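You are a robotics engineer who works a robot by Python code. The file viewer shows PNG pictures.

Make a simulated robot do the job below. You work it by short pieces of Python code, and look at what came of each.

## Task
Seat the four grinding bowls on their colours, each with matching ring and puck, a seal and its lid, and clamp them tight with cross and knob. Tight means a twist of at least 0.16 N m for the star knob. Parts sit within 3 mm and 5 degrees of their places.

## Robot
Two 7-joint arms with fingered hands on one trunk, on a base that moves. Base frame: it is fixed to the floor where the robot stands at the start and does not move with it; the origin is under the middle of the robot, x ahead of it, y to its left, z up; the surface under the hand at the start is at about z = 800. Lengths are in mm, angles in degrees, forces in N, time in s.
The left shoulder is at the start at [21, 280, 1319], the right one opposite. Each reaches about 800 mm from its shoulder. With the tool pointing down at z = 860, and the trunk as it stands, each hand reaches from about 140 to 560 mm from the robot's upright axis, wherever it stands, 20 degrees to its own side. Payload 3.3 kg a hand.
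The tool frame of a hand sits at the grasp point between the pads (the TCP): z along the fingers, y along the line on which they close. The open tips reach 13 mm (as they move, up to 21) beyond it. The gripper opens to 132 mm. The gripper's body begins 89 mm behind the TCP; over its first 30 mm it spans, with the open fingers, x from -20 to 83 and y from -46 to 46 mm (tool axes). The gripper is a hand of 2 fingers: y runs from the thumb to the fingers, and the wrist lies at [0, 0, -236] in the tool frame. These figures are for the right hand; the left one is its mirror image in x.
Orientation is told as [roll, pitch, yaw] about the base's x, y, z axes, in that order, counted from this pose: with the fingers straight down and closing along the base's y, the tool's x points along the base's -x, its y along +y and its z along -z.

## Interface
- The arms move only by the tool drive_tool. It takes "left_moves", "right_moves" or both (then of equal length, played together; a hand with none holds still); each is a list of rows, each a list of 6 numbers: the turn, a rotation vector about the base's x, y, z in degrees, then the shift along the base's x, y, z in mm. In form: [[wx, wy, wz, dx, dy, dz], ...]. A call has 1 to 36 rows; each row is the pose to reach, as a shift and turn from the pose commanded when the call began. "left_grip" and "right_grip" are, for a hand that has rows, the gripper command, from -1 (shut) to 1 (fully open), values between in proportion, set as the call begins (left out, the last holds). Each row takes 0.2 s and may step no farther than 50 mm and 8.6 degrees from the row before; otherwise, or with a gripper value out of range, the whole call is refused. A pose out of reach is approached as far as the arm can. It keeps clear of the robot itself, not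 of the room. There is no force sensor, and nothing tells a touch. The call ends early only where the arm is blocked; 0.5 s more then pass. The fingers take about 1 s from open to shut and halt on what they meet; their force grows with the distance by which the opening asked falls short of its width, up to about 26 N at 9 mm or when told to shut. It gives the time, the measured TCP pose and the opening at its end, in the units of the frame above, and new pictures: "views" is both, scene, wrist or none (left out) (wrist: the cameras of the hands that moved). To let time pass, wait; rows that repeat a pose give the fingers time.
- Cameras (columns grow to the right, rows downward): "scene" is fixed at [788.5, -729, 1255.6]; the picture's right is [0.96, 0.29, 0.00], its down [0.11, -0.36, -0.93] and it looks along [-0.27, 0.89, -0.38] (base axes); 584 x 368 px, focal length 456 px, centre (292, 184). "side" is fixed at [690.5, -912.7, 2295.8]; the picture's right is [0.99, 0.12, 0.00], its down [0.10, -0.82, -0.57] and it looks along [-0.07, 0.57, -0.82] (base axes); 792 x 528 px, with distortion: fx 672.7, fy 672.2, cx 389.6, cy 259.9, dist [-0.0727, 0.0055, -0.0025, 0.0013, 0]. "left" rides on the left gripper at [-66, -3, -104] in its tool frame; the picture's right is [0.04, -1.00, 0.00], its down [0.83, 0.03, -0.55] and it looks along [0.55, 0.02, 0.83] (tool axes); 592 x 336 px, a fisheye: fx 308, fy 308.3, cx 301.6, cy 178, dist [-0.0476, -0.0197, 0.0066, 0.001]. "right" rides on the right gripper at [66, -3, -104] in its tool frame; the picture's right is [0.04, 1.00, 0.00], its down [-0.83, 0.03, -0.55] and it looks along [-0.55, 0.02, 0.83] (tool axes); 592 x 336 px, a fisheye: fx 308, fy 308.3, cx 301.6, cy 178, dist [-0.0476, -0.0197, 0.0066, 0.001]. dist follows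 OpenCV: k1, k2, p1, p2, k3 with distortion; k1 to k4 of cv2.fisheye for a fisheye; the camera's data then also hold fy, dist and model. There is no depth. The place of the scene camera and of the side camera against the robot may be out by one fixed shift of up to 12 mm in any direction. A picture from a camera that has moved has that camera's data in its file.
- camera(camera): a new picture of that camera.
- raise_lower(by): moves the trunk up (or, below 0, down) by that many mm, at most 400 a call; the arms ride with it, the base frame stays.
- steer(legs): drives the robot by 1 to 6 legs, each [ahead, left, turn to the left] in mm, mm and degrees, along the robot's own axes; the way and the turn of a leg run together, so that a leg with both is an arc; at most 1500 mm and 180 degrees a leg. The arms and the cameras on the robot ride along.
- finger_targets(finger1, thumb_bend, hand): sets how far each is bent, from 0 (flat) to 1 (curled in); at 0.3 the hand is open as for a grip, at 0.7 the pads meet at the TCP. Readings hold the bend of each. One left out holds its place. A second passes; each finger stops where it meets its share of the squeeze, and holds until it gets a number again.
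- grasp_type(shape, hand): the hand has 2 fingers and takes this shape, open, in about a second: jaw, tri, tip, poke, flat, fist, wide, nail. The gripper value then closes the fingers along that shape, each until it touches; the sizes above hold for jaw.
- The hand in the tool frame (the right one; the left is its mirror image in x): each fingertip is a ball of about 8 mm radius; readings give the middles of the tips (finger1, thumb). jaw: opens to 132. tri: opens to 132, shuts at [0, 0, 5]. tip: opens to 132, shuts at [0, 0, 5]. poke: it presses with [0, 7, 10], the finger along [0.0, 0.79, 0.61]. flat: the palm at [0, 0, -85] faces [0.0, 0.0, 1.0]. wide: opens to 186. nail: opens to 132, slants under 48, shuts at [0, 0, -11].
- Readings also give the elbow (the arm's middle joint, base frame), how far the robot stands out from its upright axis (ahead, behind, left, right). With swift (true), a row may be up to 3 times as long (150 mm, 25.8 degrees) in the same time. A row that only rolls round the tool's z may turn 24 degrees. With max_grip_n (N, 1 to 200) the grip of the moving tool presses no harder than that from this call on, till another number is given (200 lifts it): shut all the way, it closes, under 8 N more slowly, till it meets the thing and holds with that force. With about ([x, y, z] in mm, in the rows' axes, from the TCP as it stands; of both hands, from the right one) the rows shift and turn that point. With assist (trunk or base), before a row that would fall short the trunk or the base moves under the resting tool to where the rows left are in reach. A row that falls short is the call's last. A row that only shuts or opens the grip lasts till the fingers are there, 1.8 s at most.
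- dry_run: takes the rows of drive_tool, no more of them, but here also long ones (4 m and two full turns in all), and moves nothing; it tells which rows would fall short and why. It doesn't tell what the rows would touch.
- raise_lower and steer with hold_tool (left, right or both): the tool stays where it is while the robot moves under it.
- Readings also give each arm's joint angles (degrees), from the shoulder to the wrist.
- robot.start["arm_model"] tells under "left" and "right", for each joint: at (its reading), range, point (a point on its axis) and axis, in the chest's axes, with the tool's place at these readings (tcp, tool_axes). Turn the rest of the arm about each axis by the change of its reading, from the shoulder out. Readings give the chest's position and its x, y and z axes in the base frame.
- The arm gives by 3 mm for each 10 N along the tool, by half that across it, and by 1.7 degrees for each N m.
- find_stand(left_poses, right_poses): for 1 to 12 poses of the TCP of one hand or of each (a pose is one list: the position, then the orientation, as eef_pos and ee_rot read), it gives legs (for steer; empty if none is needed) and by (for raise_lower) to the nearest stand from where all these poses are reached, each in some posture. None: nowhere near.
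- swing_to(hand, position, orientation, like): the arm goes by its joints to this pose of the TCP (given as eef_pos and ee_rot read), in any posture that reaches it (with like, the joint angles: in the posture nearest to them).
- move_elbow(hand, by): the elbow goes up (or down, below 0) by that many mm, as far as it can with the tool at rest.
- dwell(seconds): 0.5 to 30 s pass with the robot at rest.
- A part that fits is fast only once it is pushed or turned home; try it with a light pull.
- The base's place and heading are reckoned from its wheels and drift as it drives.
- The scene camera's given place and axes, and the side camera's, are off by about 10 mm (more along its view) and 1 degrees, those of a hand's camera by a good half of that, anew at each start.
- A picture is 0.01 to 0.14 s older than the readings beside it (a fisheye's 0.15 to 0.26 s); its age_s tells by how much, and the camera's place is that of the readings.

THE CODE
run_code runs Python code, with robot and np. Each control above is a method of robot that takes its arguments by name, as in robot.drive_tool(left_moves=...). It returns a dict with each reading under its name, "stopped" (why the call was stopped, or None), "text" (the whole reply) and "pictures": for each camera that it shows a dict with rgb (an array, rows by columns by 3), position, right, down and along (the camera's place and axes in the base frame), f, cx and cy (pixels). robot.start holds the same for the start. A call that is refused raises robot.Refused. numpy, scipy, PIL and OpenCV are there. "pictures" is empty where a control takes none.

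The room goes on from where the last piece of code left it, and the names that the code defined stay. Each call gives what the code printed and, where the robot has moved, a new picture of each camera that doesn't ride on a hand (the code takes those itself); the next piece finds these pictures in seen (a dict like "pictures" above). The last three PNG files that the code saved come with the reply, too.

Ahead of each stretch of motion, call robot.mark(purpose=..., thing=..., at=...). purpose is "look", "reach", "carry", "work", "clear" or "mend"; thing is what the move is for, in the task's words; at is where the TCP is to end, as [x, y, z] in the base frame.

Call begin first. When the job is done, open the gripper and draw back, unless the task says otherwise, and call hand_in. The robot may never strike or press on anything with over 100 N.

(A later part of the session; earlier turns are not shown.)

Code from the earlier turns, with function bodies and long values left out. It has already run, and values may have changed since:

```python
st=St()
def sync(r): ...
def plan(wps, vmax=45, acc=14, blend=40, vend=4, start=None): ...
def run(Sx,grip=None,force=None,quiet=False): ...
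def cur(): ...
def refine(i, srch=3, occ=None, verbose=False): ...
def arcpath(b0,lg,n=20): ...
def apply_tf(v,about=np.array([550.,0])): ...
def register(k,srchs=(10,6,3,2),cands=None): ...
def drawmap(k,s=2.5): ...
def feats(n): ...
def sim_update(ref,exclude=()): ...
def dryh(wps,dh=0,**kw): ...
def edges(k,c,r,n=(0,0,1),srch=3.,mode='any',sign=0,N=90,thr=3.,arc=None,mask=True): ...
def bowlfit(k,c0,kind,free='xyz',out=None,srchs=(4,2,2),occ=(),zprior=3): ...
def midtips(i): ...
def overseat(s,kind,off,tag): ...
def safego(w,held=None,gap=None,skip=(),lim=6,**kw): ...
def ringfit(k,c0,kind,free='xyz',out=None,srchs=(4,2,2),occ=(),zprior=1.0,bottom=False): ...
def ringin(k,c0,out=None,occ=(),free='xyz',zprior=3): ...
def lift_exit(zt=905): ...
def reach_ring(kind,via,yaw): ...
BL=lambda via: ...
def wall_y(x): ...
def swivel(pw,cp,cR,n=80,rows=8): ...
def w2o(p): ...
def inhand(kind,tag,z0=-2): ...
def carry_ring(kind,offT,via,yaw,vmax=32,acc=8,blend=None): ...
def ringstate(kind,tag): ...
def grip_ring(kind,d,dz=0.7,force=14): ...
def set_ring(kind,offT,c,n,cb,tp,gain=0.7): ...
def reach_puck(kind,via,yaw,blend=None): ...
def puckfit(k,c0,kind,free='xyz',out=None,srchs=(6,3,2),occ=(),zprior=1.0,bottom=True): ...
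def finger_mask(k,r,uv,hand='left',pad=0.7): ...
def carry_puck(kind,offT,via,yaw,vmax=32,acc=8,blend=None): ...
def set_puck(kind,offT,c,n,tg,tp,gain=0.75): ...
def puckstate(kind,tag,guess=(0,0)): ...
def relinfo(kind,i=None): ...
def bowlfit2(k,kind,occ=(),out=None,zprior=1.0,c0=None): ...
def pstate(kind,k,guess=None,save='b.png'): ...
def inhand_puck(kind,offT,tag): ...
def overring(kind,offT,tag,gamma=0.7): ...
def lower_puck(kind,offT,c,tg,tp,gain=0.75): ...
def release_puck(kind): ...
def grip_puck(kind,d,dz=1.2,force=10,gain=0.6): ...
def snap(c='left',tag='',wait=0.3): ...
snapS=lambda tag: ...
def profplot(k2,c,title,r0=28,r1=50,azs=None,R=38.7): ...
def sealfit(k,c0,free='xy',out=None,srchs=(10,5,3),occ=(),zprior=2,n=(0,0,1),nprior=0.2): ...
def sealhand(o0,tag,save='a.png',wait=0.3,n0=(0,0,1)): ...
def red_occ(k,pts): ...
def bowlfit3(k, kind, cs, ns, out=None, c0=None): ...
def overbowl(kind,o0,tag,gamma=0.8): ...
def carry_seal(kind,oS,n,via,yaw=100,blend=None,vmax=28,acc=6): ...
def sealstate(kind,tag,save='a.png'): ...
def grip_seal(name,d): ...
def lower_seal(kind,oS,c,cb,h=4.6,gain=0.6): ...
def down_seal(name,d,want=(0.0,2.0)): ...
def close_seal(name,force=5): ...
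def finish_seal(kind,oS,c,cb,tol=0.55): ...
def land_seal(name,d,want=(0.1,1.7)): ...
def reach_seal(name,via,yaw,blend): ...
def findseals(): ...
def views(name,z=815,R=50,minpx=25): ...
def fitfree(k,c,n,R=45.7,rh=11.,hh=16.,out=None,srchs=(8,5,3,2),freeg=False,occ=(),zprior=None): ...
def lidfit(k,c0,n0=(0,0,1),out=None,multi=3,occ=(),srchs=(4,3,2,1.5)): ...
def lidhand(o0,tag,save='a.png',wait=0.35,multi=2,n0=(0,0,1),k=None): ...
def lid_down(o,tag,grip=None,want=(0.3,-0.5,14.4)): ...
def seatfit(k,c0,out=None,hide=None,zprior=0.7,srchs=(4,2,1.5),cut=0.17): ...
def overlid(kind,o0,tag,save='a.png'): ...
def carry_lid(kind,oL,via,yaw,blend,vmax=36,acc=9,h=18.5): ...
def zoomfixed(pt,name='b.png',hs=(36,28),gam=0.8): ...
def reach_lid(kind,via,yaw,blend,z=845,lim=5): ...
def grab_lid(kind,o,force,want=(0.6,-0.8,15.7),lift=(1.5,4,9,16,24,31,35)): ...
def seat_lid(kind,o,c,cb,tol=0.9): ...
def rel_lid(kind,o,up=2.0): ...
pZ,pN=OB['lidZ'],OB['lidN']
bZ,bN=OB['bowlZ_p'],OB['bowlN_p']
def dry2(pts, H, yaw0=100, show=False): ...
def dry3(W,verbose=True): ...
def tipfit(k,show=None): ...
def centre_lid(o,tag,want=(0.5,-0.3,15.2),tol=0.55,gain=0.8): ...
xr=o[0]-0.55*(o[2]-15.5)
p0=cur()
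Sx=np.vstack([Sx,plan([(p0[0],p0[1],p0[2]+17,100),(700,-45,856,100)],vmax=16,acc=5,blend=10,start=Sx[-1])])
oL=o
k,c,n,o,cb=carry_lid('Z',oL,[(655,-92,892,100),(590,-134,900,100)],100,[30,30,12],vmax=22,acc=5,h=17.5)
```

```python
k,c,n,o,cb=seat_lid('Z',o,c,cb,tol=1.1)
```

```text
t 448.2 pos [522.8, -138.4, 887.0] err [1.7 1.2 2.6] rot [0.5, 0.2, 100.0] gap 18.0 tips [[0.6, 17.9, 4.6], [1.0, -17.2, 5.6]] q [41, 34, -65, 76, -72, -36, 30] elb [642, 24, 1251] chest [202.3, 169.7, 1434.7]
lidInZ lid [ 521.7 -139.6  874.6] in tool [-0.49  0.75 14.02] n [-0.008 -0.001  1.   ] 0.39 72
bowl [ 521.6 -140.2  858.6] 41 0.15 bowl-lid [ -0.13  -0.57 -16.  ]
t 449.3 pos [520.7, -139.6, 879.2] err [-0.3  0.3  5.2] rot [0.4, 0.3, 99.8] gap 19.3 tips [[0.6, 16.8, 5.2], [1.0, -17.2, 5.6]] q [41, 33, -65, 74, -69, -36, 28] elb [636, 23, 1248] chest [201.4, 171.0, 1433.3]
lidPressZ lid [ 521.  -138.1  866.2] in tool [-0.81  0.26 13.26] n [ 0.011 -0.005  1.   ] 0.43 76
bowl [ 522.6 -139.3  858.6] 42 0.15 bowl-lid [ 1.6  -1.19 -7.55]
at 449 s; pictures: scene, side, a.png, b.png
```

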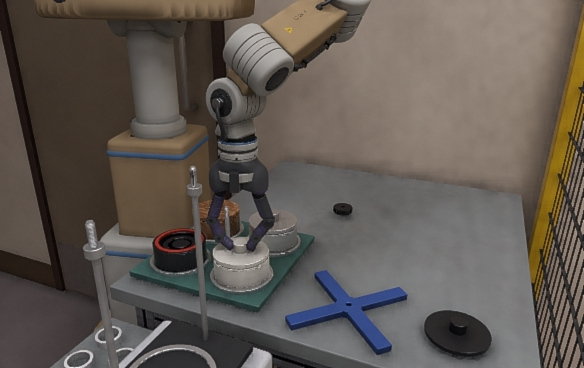

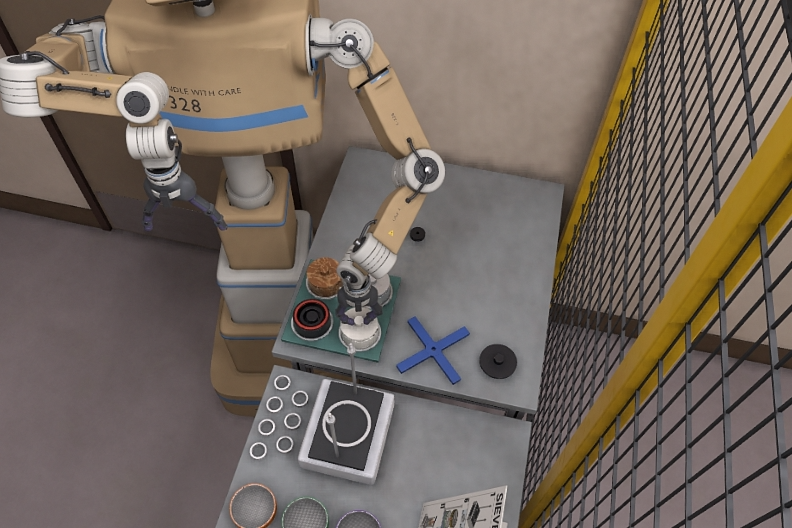

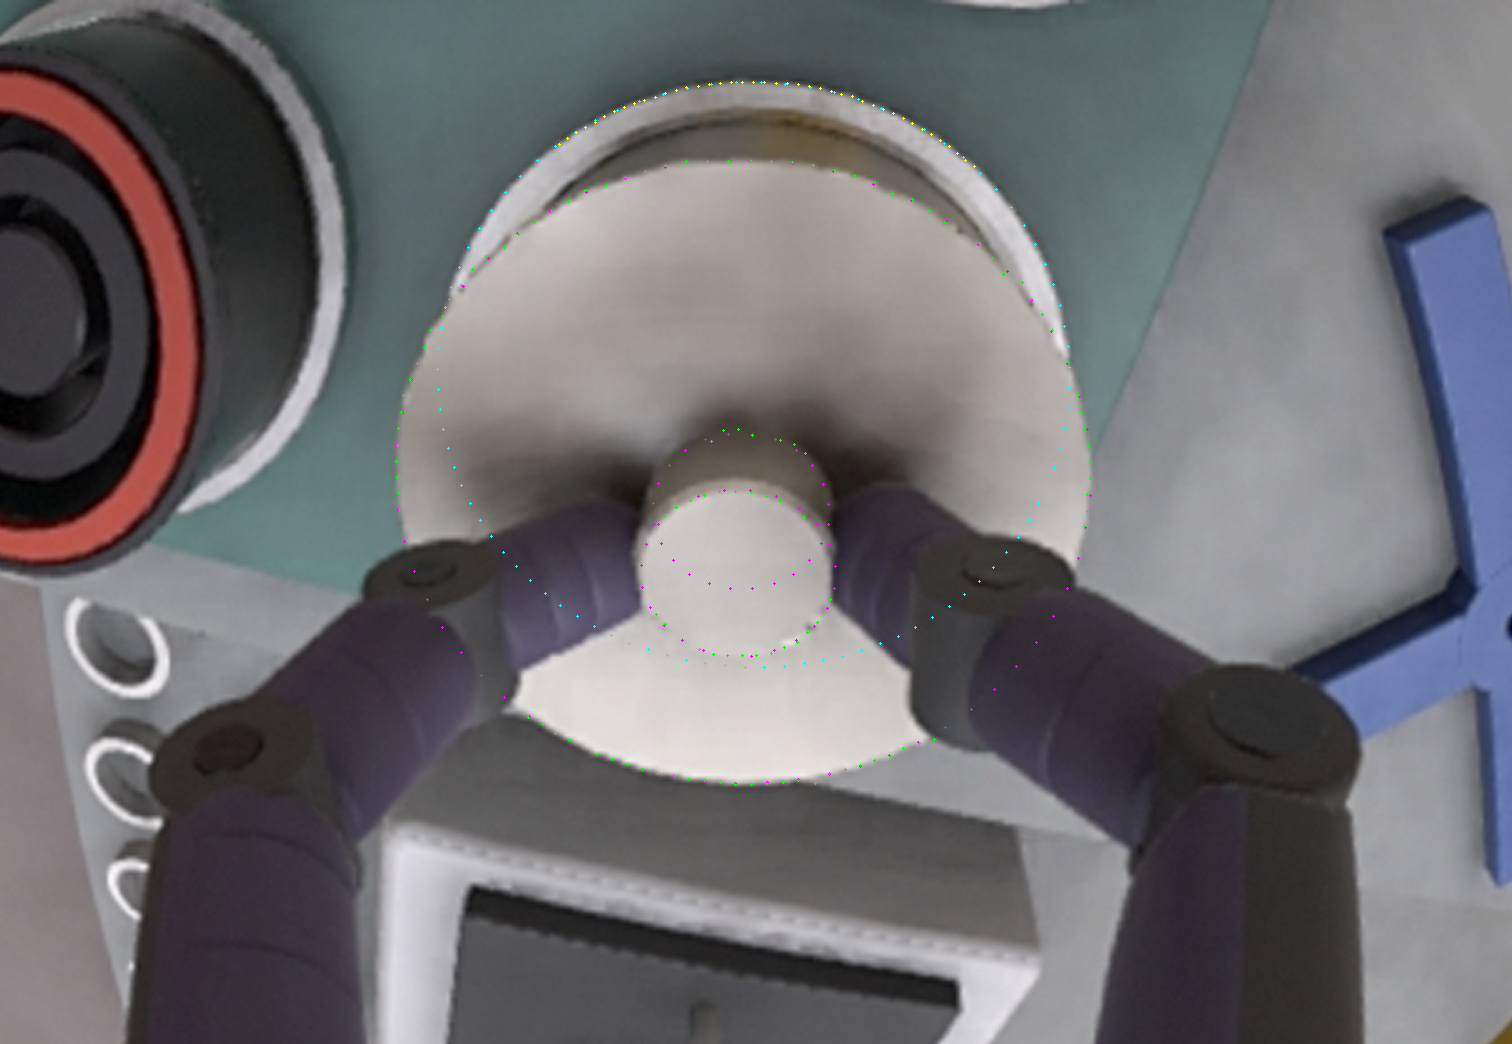

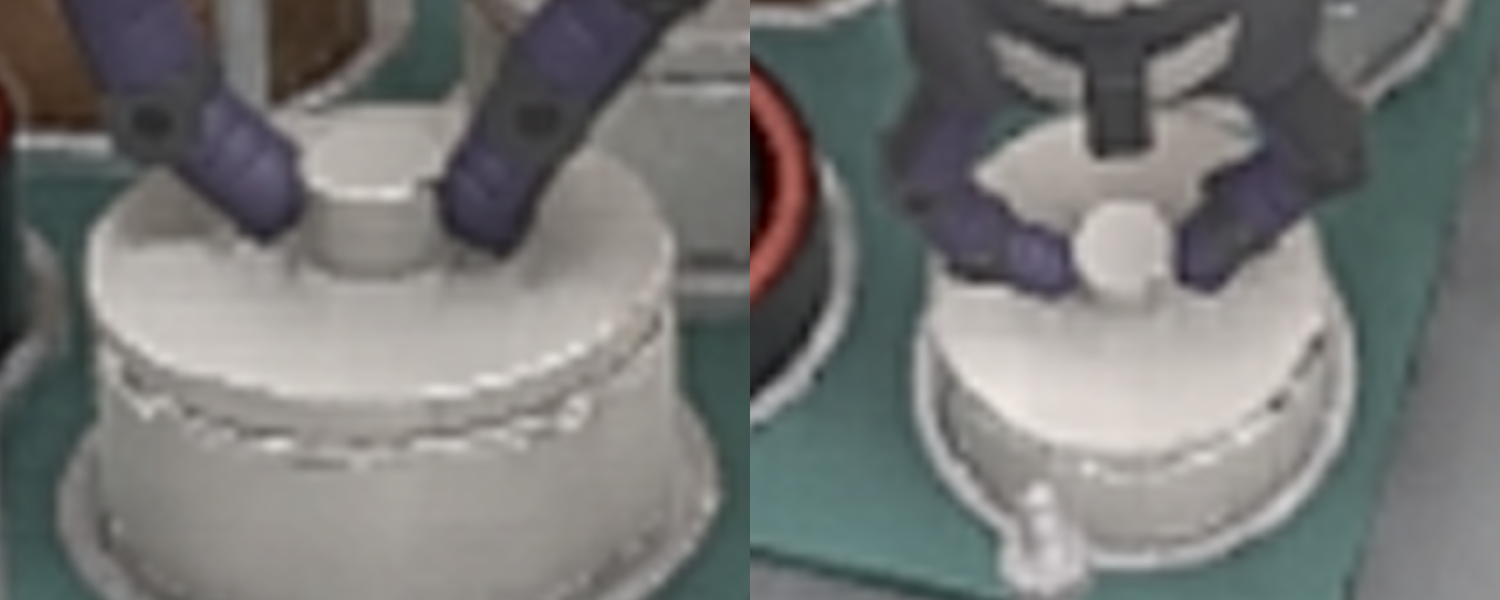

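```python
run([cur()+[0.2,-0.2,2.0,0,0,0],cur()+[0.5,-0.5,3.0,0,0,0]])
k,c,n,o,cb=overlid('Z',[-0.4,0.6,14],'lidPress2Z'); zoomfixed([*bZ,860])
```

```text
t 449.9 pos [521.0, -139.5, 879.5] err [-0.5  0.9  2.5] rot [0.4, 0.3, 99.8] gap 19.3 tips [[-0.3, 18.5, 4.4], [-0.4, -16.9, 3.7]] q [41, 33, -65, 74, -70, -36, 29] elb [636, 23, 1247] chest [201.4, 171.2, 1433.0]
lidPress2Z lid [ 521.3 -138.   866.6] in tool [-0.9   0.17 13.08] n [ 0.014 -0.006  1.   ] 0.43 77
bowl [ 522.8 -139.2  858.6] 42 0.14 bowl-lid [ 1.56 -1.15 -7.98]
at 450 s; pictures: scene, side, a.png, b.png
```

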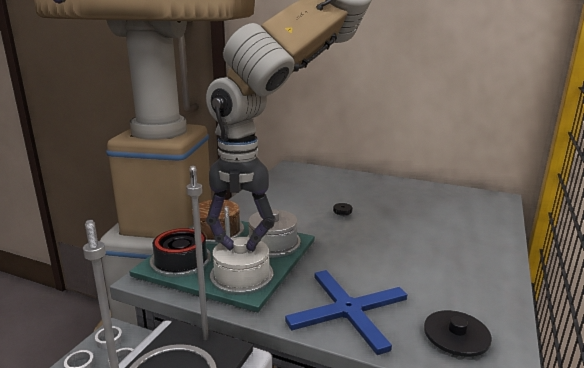

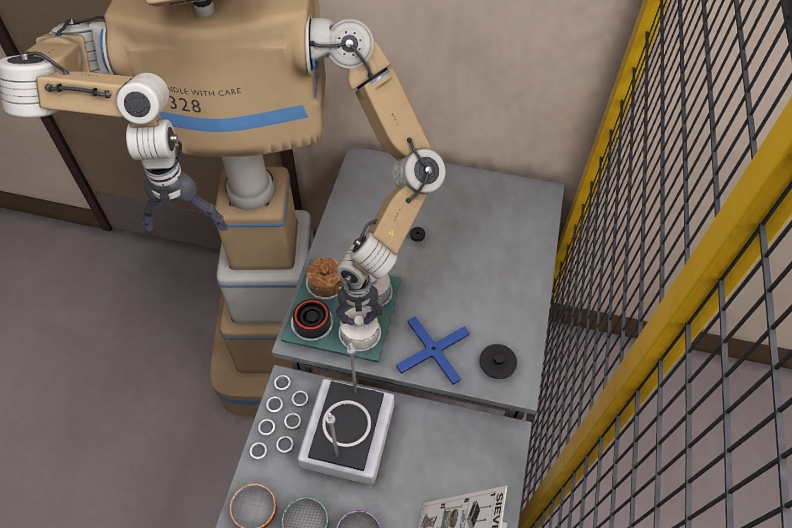

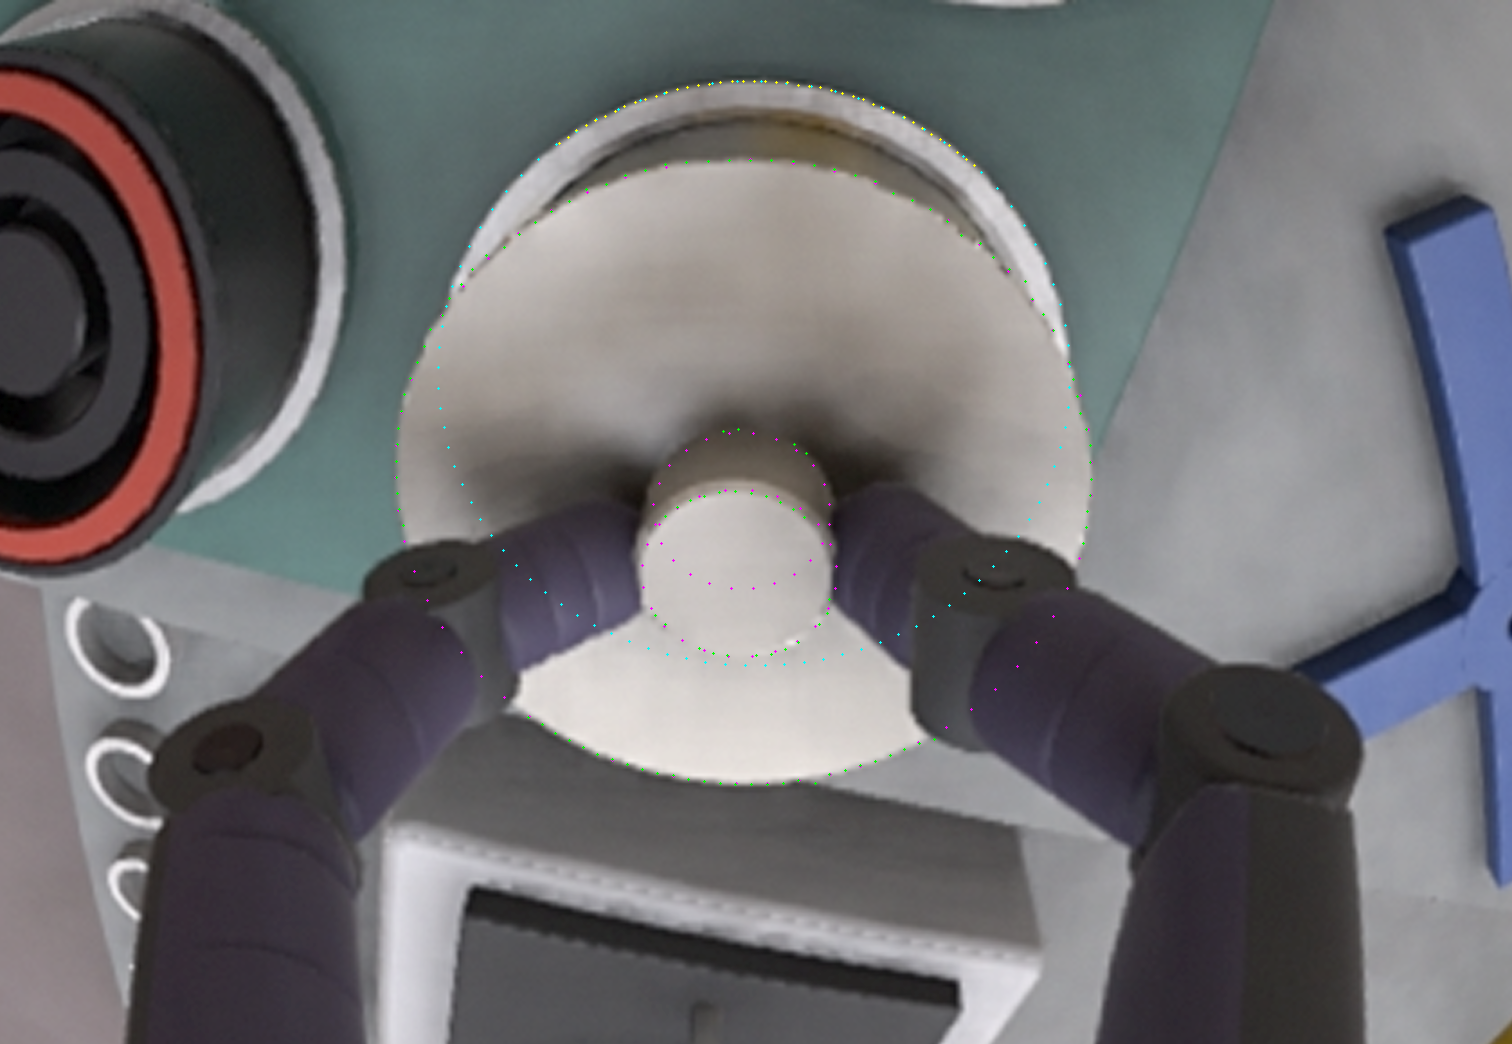

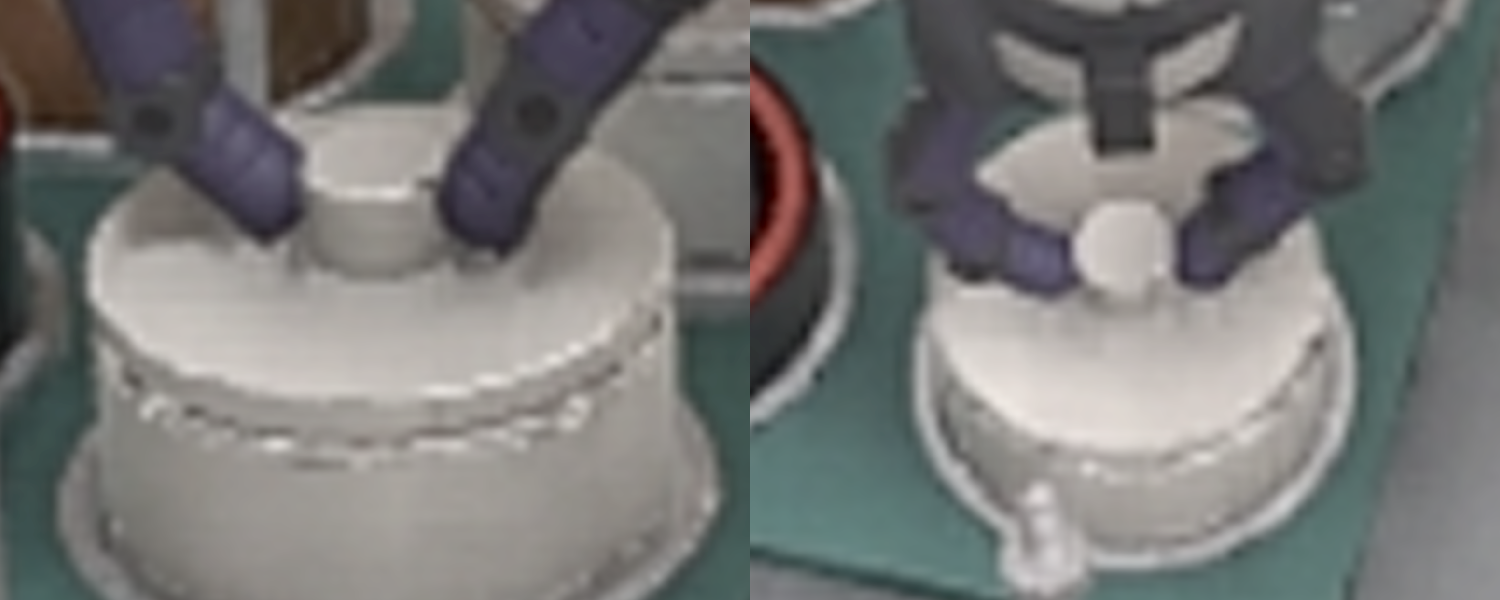

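```python
rel_lid('Z',np.array([-0.4,0.6,14.5]),up=1.8)
```

```text
t 450.6 pos [522.0, -140.1, 880.6] err [0.5 0.3 1.8] rot [0.4, 0.3, 100.0] gap 24.5 tips [[-0.5, 21.0, 5.6], [0.7, -19.9, 4.8]] q [41, 33, -65, 74, -70, -35, 29] elb [636, 23, 1247] chest [201.7, 171.0, 1432.9]
released: lid [ 521.5 -138.3  866.9] n [ 0.011 -0.     1.   ] bowl-lid [ 1.36 -1.06 -8.26] 0.36 0.19
at 451 s; pictures: scene, side, a.png, b.png
```

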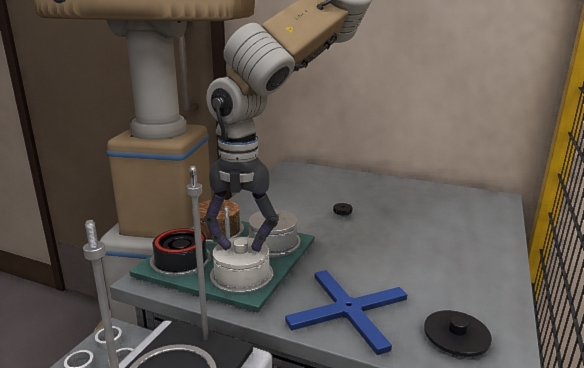

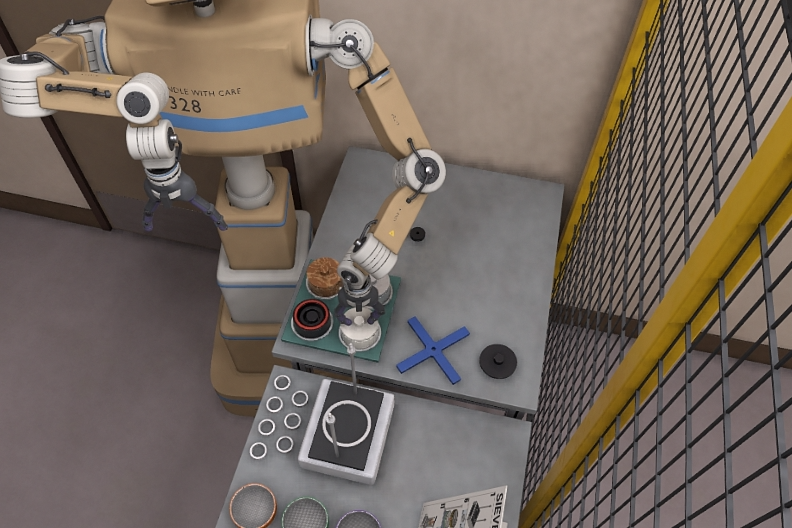

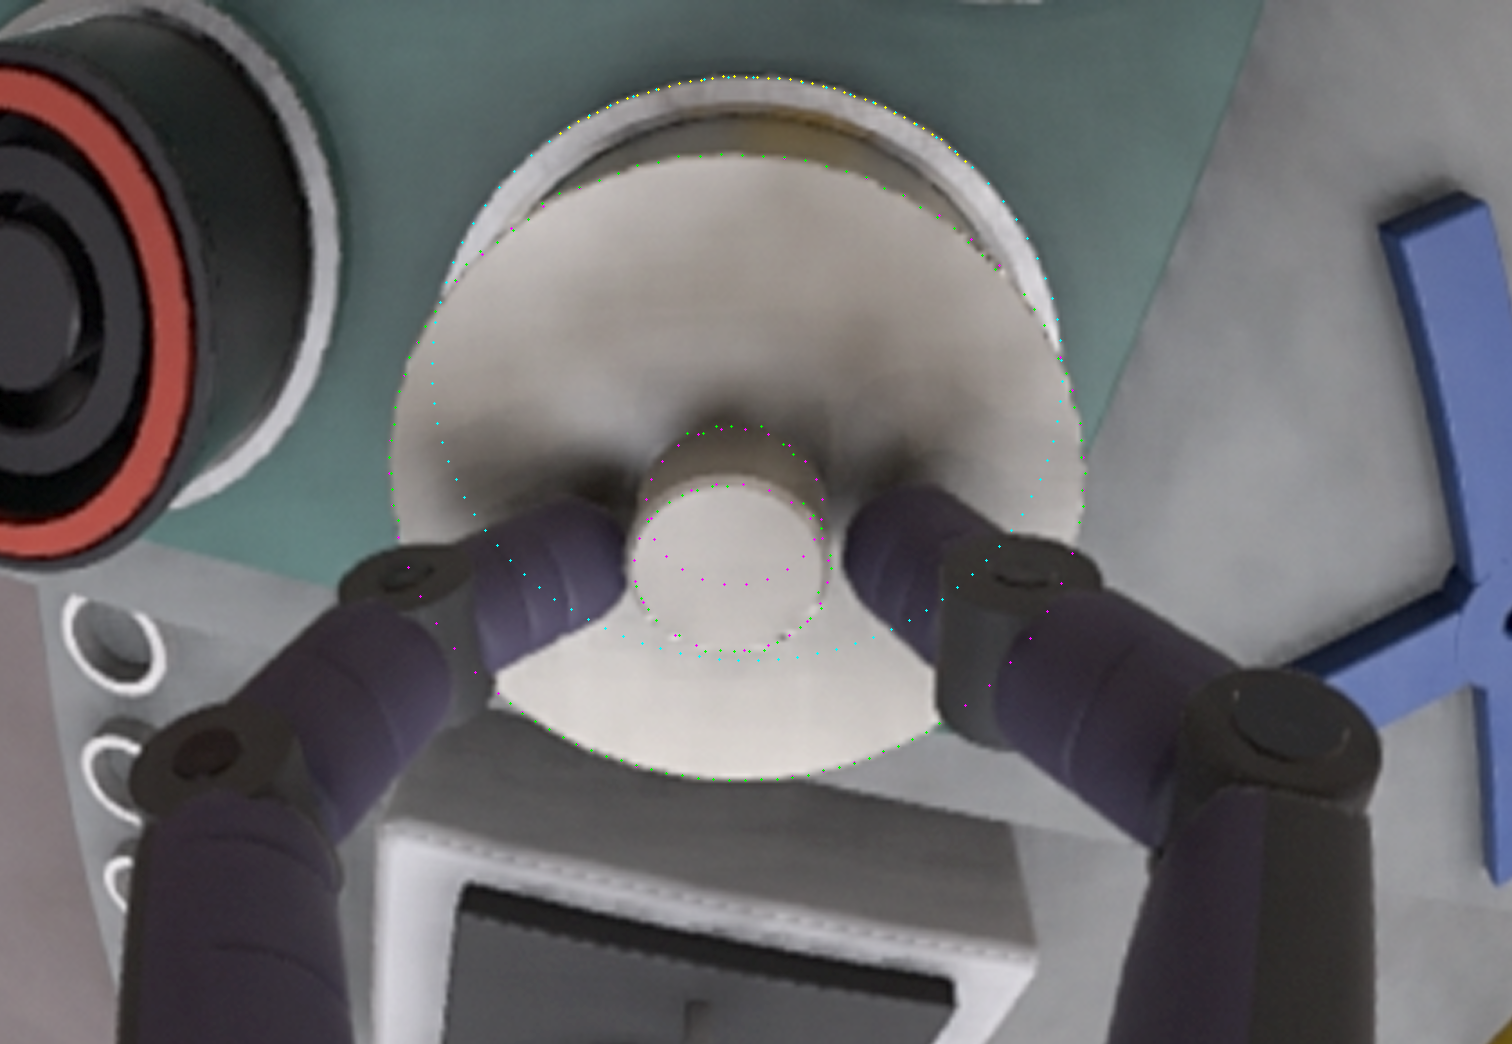

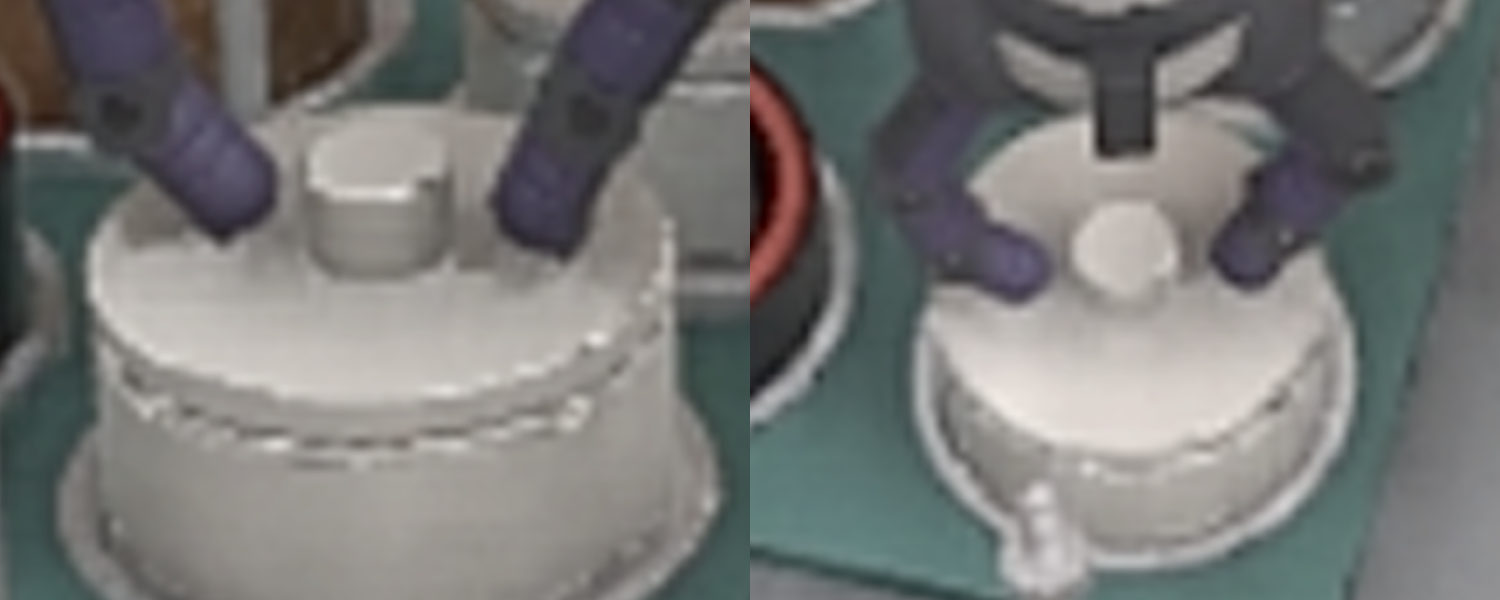

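```python
H0=st.r['chest position'][2]; print(H0)
for dip in (170,190,210):
  for back in (0,80):
    dh=dip-back; yw=100
    W=[(*st.p[:2],914,100),(640,-140,935,100),(780,-165,848+dip-40,yw),(*pN,848+dip,yw),(*pN,826+dip,yw),(*pN,845+dip,yw),(700,-175,880+dh,100),(600,-165,920+dh,100),(480,-158,920+dh,100),(*bN,912+dh,100),(*bN,878+dh,100),(*bN,914+dh,100)]
    print(dip,back,dry3(W,verbose=False))
```

```text
1432.9
170 0 left hand would fall short: row 11, 16, 17, 18, 19, 20, 21, 22, 23, 24, 25 (row 11: the arm is stretched; short by 7.0 mm and 0.0 degrees; another posture of the arm reaches the last pose; with assist the robot looks for a place from which the rows are in reach)
170 80 left hand would fall short: row 11 (row 11: the arm is stretched; short by 7.0 mm and 0.0 degrees; another posture of the arm reaches the last pose; with assist the robot looks for a place from which the rows are in reach)
190 0 left hand would fall short: row 15, 16, 17, 18, 19, 20, 21, 22, 23, 24, 25 (row 15: joint 6 at its end (1 is at the shoulder); short by 9.0 mm and 0.0 degrees; another posture of the arm reaches the last pose; with assist the robot looks for a place from which the rows are in reach)
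190 80 left hand would fall short: row 18, 19, 20, 21, 22, 23, 24, 25 (row 18: joint 6 at its end (1 is at the shoulder); short by 33.0 mm and 0.0 degrees; another posture of the arm reaches the last pose; with assist the robot looks for a place from which the rows are in reach)
210 0 left hand would fall short: row 15, 16, 17, 18, 19, 20, 21, 22, 23, 24, 25 (row 15: joint 6 at its end (1 is at the shoulder); short by 37.0 mm and 0.0 degrees; another posture of the arm reaches the last pose; with assist the robot looks for a place from which the rows are in reach)
210 80 left hand would fall short: row 17, 18, 19, 20, 21, 22, 23, 24, 25 (row 17: joint 6 at its end (1 is at the shoulder); short by 14.0 mm and 0.0 degrees; another posture of the arm reaches the last pose; with assist the robot looks for a place from which the rows are in reach)
at 451 s; pictures: scene, side
```

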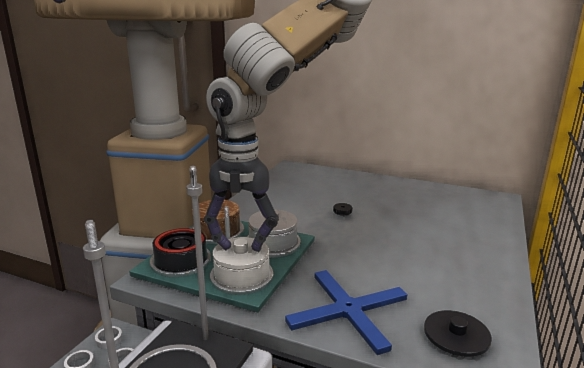

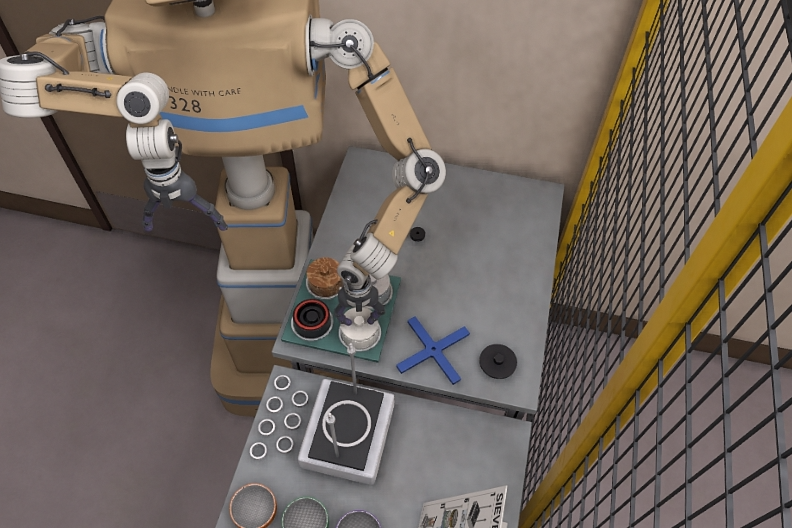

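```python
for dip,back in ((190,120),(190,140),(185,130)):
    dh=dip-back; yw=100
    W=[(*st.p[:2],914,100),(640,-140,935,100),(780,-165,848+dip-40,yw),(*pN,848+dip,yw),(*pN,826+dip,yw),(*pN,845+dip,yw),(730,-160,855+dip,100),(730,-160,855+dh,100),(630,-165,918+dh,100),(480,-158,920+dh,100),(*bN,912+dh,100),(*bN,878+dh,100),(*bN,914+dh,100)]
    print(dip,back,dry3(W,verbose=False))
```

```text
190 120 left hand would fall short: row 13 (row 13: joint 6 at its end (1 is at the shoulder); short by 7.0 mm and 0.0 degrees; another posture of the arm reaches the last pose; with assist the robot looks for a place from which the rows are in reach)
190 140 left hand would fall short: row 13 (row 13: joint 6 at its end (1 is at the shoulder); short by 7.0 mm and 0.0 degrees; another posture of the arm reaches the last pose; with assist the robot looks for a place from which the rows are in reach)
185 130 every row is in reach
at 451 s; pictures: scene, side
```

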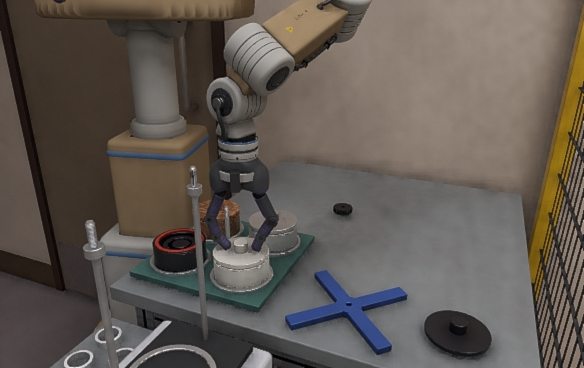

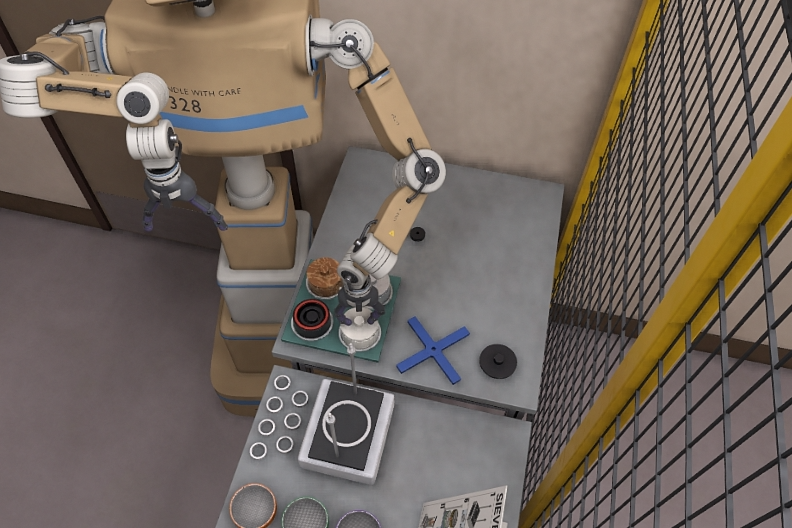

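```python
for dip,back,q in ((182,125,(750,-150)),(190,125,(750,-150)),(198,130,(750,-150)),(190,125,(770,-140)),(198,130,(770,-140)),(178,125,(770,-140))):
    dh=dip-back; yw=100
    W=[(*st.p[:2],914,100),(640,-140,935,100),(780,-165,848+dip-40,yw),(*pN,848+dip,yw),(*pN,826+dip,yw),(*pN,843+dip,yw),(*q,851+dip,100),(*q,851+dh,100),(630,-165,918+dh,100),(480,-158,920+dh,100),(*bN,912+dh,100),(*bN,878+dh,100),(*bN,914+dh,100)]
    print(dip,back,q,dry3(W,verbose=False)[:150])
```

```text
182 125 (750, -150) every row is in reach
190 125 (750, -150) every row is in reach
198 130 (750, -150) left hand would fall short: row 12 (row 12: joint 6 at its end (1 is at the shoulder); short by 5.0 mm and 0.0 degrees; another posture of the arm rea
190 125 (770, -140) every row is in reach
198 130 (770, -140) every row is in reach
178 125 (770, -140) every row is in reach
at 451 s; pictures: scene, side
```

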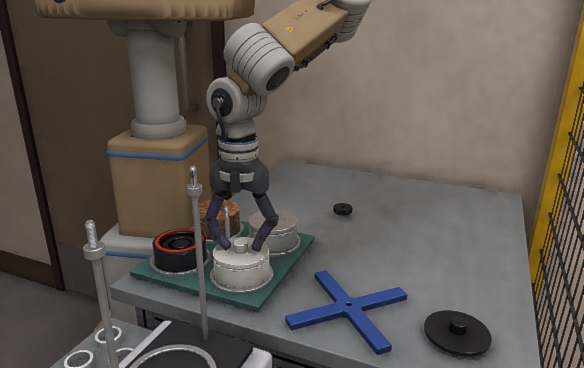

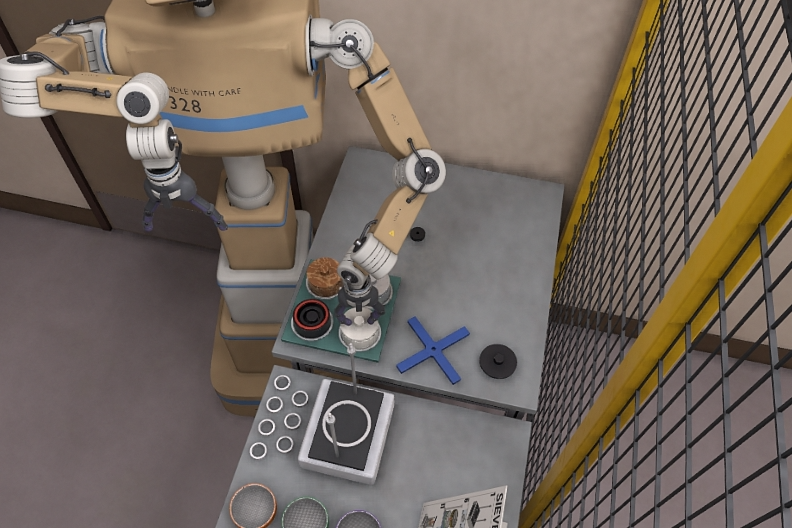

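```python
robot.mark(purpose='reach',thing='nitride lid',at=[*pN,828])
dip=188; yw=100
w=[(*st.p[:2],916,100),(640,-140,938,100),(780,-165,996,yw),(*pN,846+dip,yw)]
safego(w,gap=42,skip=['bowlZ_p'],blend=[14,70,70])
r=robot.raise_lower(by=-dip); sync(r); print(st.p,st.yaw,st.tilt,r['chest position'],r['left_joint angles'],r['stopped'],r['left_finger_gap'])
k,c,n,o,out=lidhand([0,0,st.p[2]-813],'hoverLidN',multi=4)
```

```text
t 456.7 pos [867.8, -180.1, 1036.9] err [ 1.3 -0.1  2.9] rot [0.2, 0.2, 99.8] gap 39.7 tips [[0.1, 27.7, 4.8], [-0.3, -28.8, 5.5]] q [50, 36, 26, 31, -27, -89, -104] elb [682, 17, 1307] chest [203.5, 169.6, 1431.9]
[ 865.4 -180.1  848.3] 99.79947639949651 [-0.24814273  0.26158138] [204.3, 168.4, 1245.4] [57.8, 41.8, 16.8, 16.9, -40.8, -80.2, -90.0] None 39.7
hoverLidN lid [ 865.2 -180.5  812. ] in tool [ 1.11  1.03 37.43] n [-0.002  0.012  1.   ] 0.32 94
at 460 s; pictures: scene, side, a.png
```

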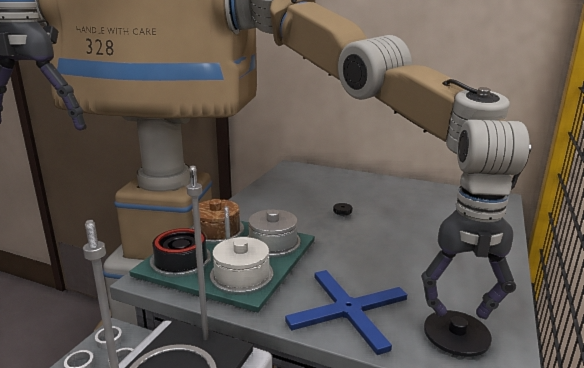

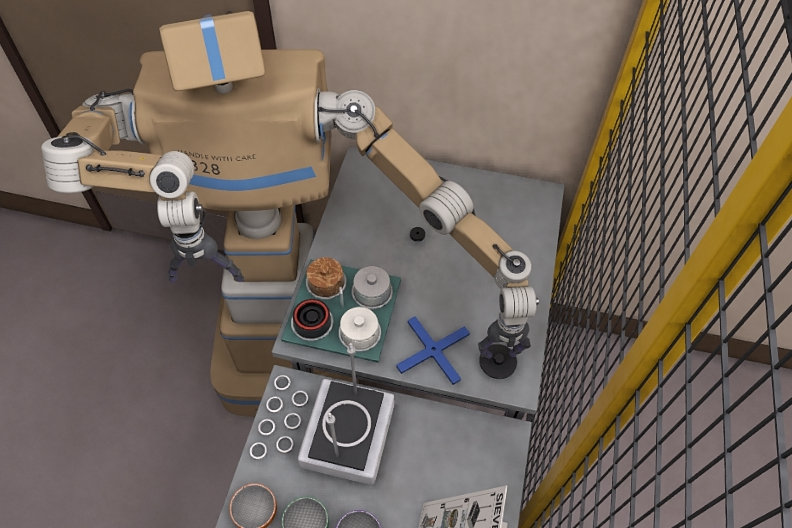

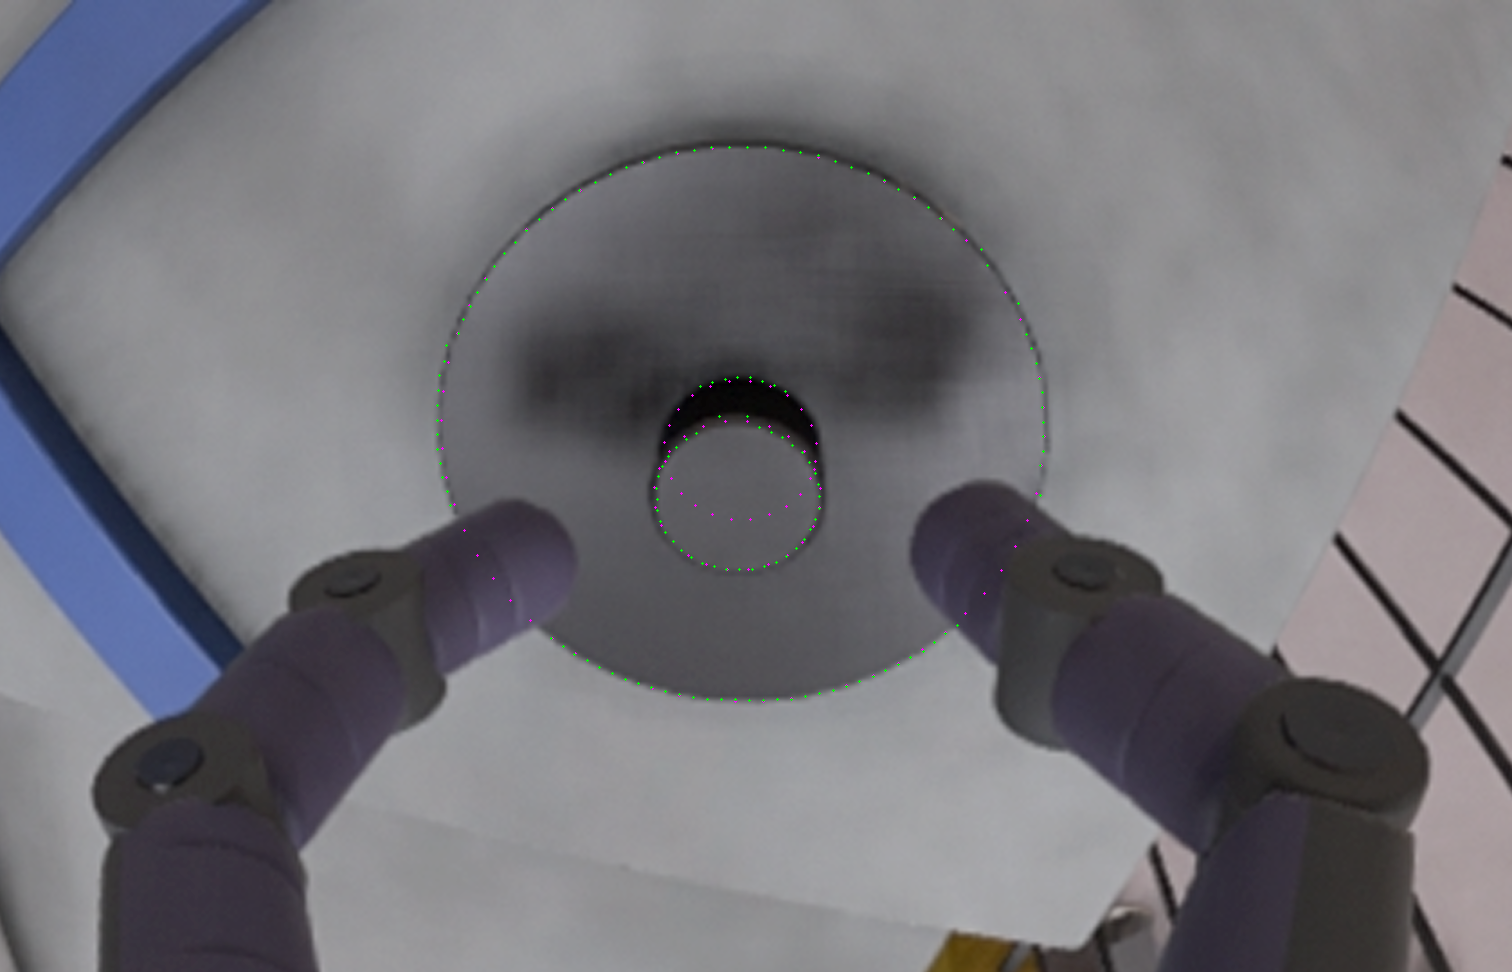

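```python
st.yaw=100.; st.tilt=np.zeros(2)
q=(770,-140); dh=-125
W=[(*pN,824,100),(*pN,843,100),(*q,851,100),(*q,851+dh,100),(630,-165,918+dh,100),(480,-158,920+dh,100),(*bN,912+dh,100),(*bN,878+dh,100),(*bN,914+dh,100)]
t=dry3(W); print(t)
if 'every row' in t:
    k,c,n,o,out=lid_down(o,'atLidN',want=(0.9,-0.3,16.0)); print('x on ray',o[0]-0.55*(o[2]-15.5))
```

```text
every row is in reach
t 460.9 pos [865.8, -181.4, 826.7] err [ 1.4 -0.9 -0.2] rot [0.1, -0.1, 99.9] gap 39.7 tips [[0.1, 27.7, 4.8], [-0.3, -28.8, 5.5]] q [56, 40, 17, 16, -30, -78, -100] elb [696, 7, 1144] chest [203.4, 168.8, 1246.0]
atLidN lid [ 866.2 -180.8  812. ] in tool [ 0.45 -0.87 12.89] n [ 0.007 -0.018  1.   ] 0.36 88
x on ray 1.8799538009847951
at 461 s; pictures: scene, side, a.png
```

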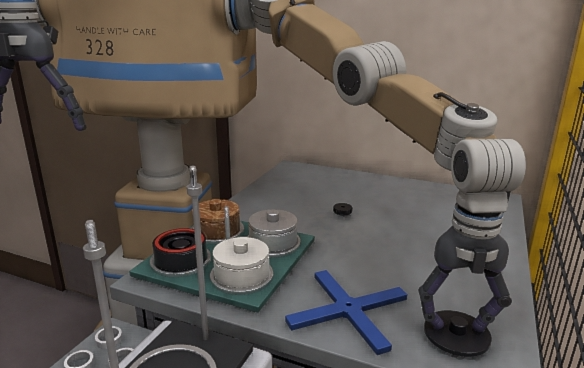

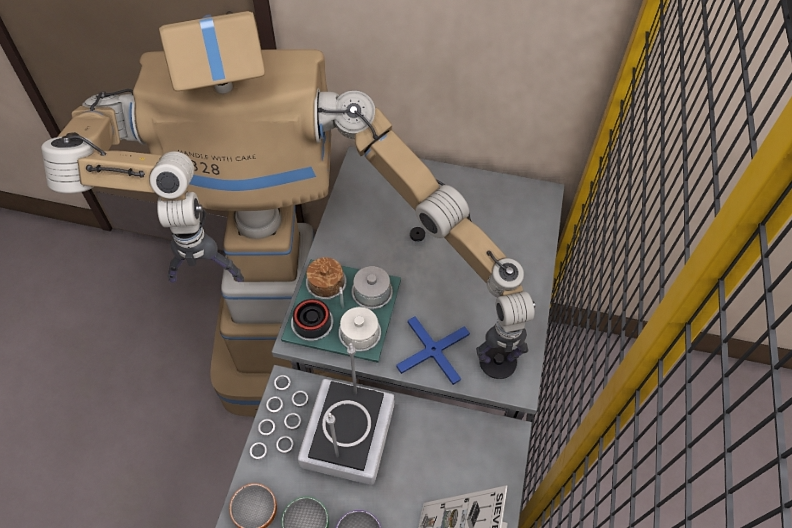

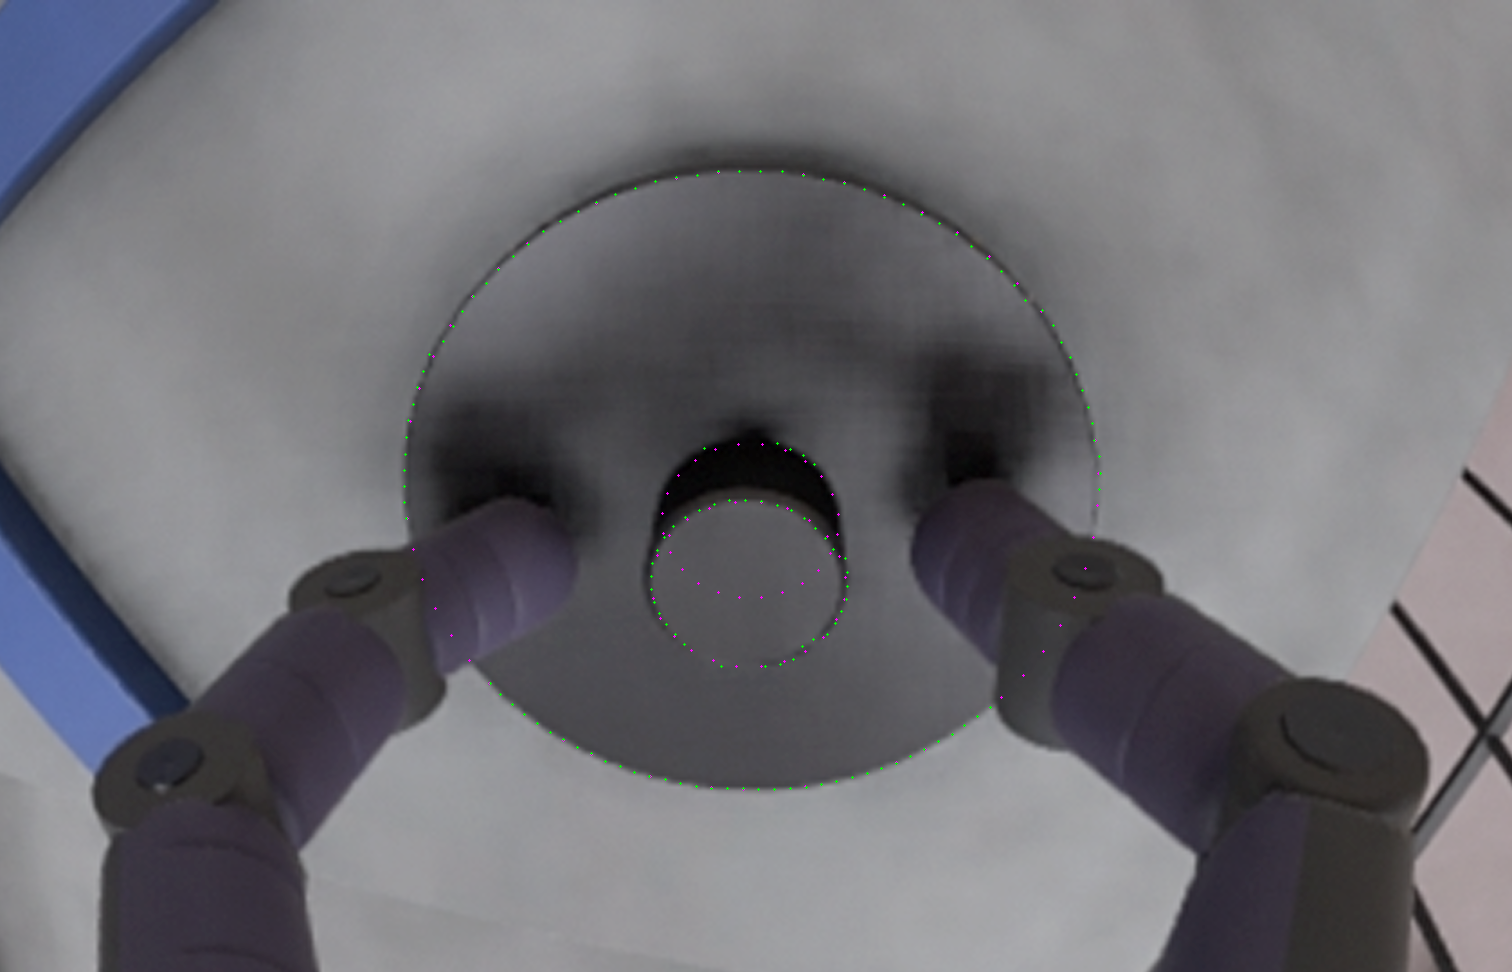

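```python
run([cur()+[0,-0.2,1.5,0,0,0]])
k,c,n,o,out=lidhand([0.6,-0.5,14.5],'atLidN2',wait=0.8); xr=o[0]-0.55*(o[2]-15.5); print('x on ray',xr)
if -0.3<xr<1.5 and 13.5<o[2]<16.6:
    run([cur()],grip=-1,force=12)
    k,c,n,o,out=lidhand(o,'gripLidN',wait=0.4); print('x on ray',o[0]-0.55*(o[2]-15.5))
```

```text
t 461.6 pos [865.0, -180.8, 827.0] err [ 0.6 -0.1 -1.4] rot [0.0, -0.2, 99.9] gap 39.6 tips [[0.1, 27.7, 4.8], [-0.3, -28.8, 5.5]] q [56, 40, 17, 16, -30, -78, -99] elb [694, 7, 1147] chest [203.6, 168.5, 1246.0]
atLidN2 lid [ 865.3 -180.3  813. ] in tool [-0.61 -0.7  14.5 ] n [ 0.004 -0.011  1.   ] 0.41 86
x on ray -0.060694133975562226
t 462.8 pos [865.1, -180.8, 826.5] err [ 0.7 -0.1 -1.9] rot [0.0, -0.2, 99.9] gap 19.8 tips [[0.7, 18.3, 4.2], [-0.2, -16.6, 3.8]] q [56, 40, 17, 16, -30, -78, -99] elb [691, 10, 1145] chest [203.9, 168.4, 1245.9]
gripLidN lid [ 864.  -179.5  813.4] in tool [-1.39  0.15 13.65] n [0.001 0.    1.   ] 0.18 93
x on ray -0.3736309355385057
at 463 s; pictures: scene, side, a.png
```

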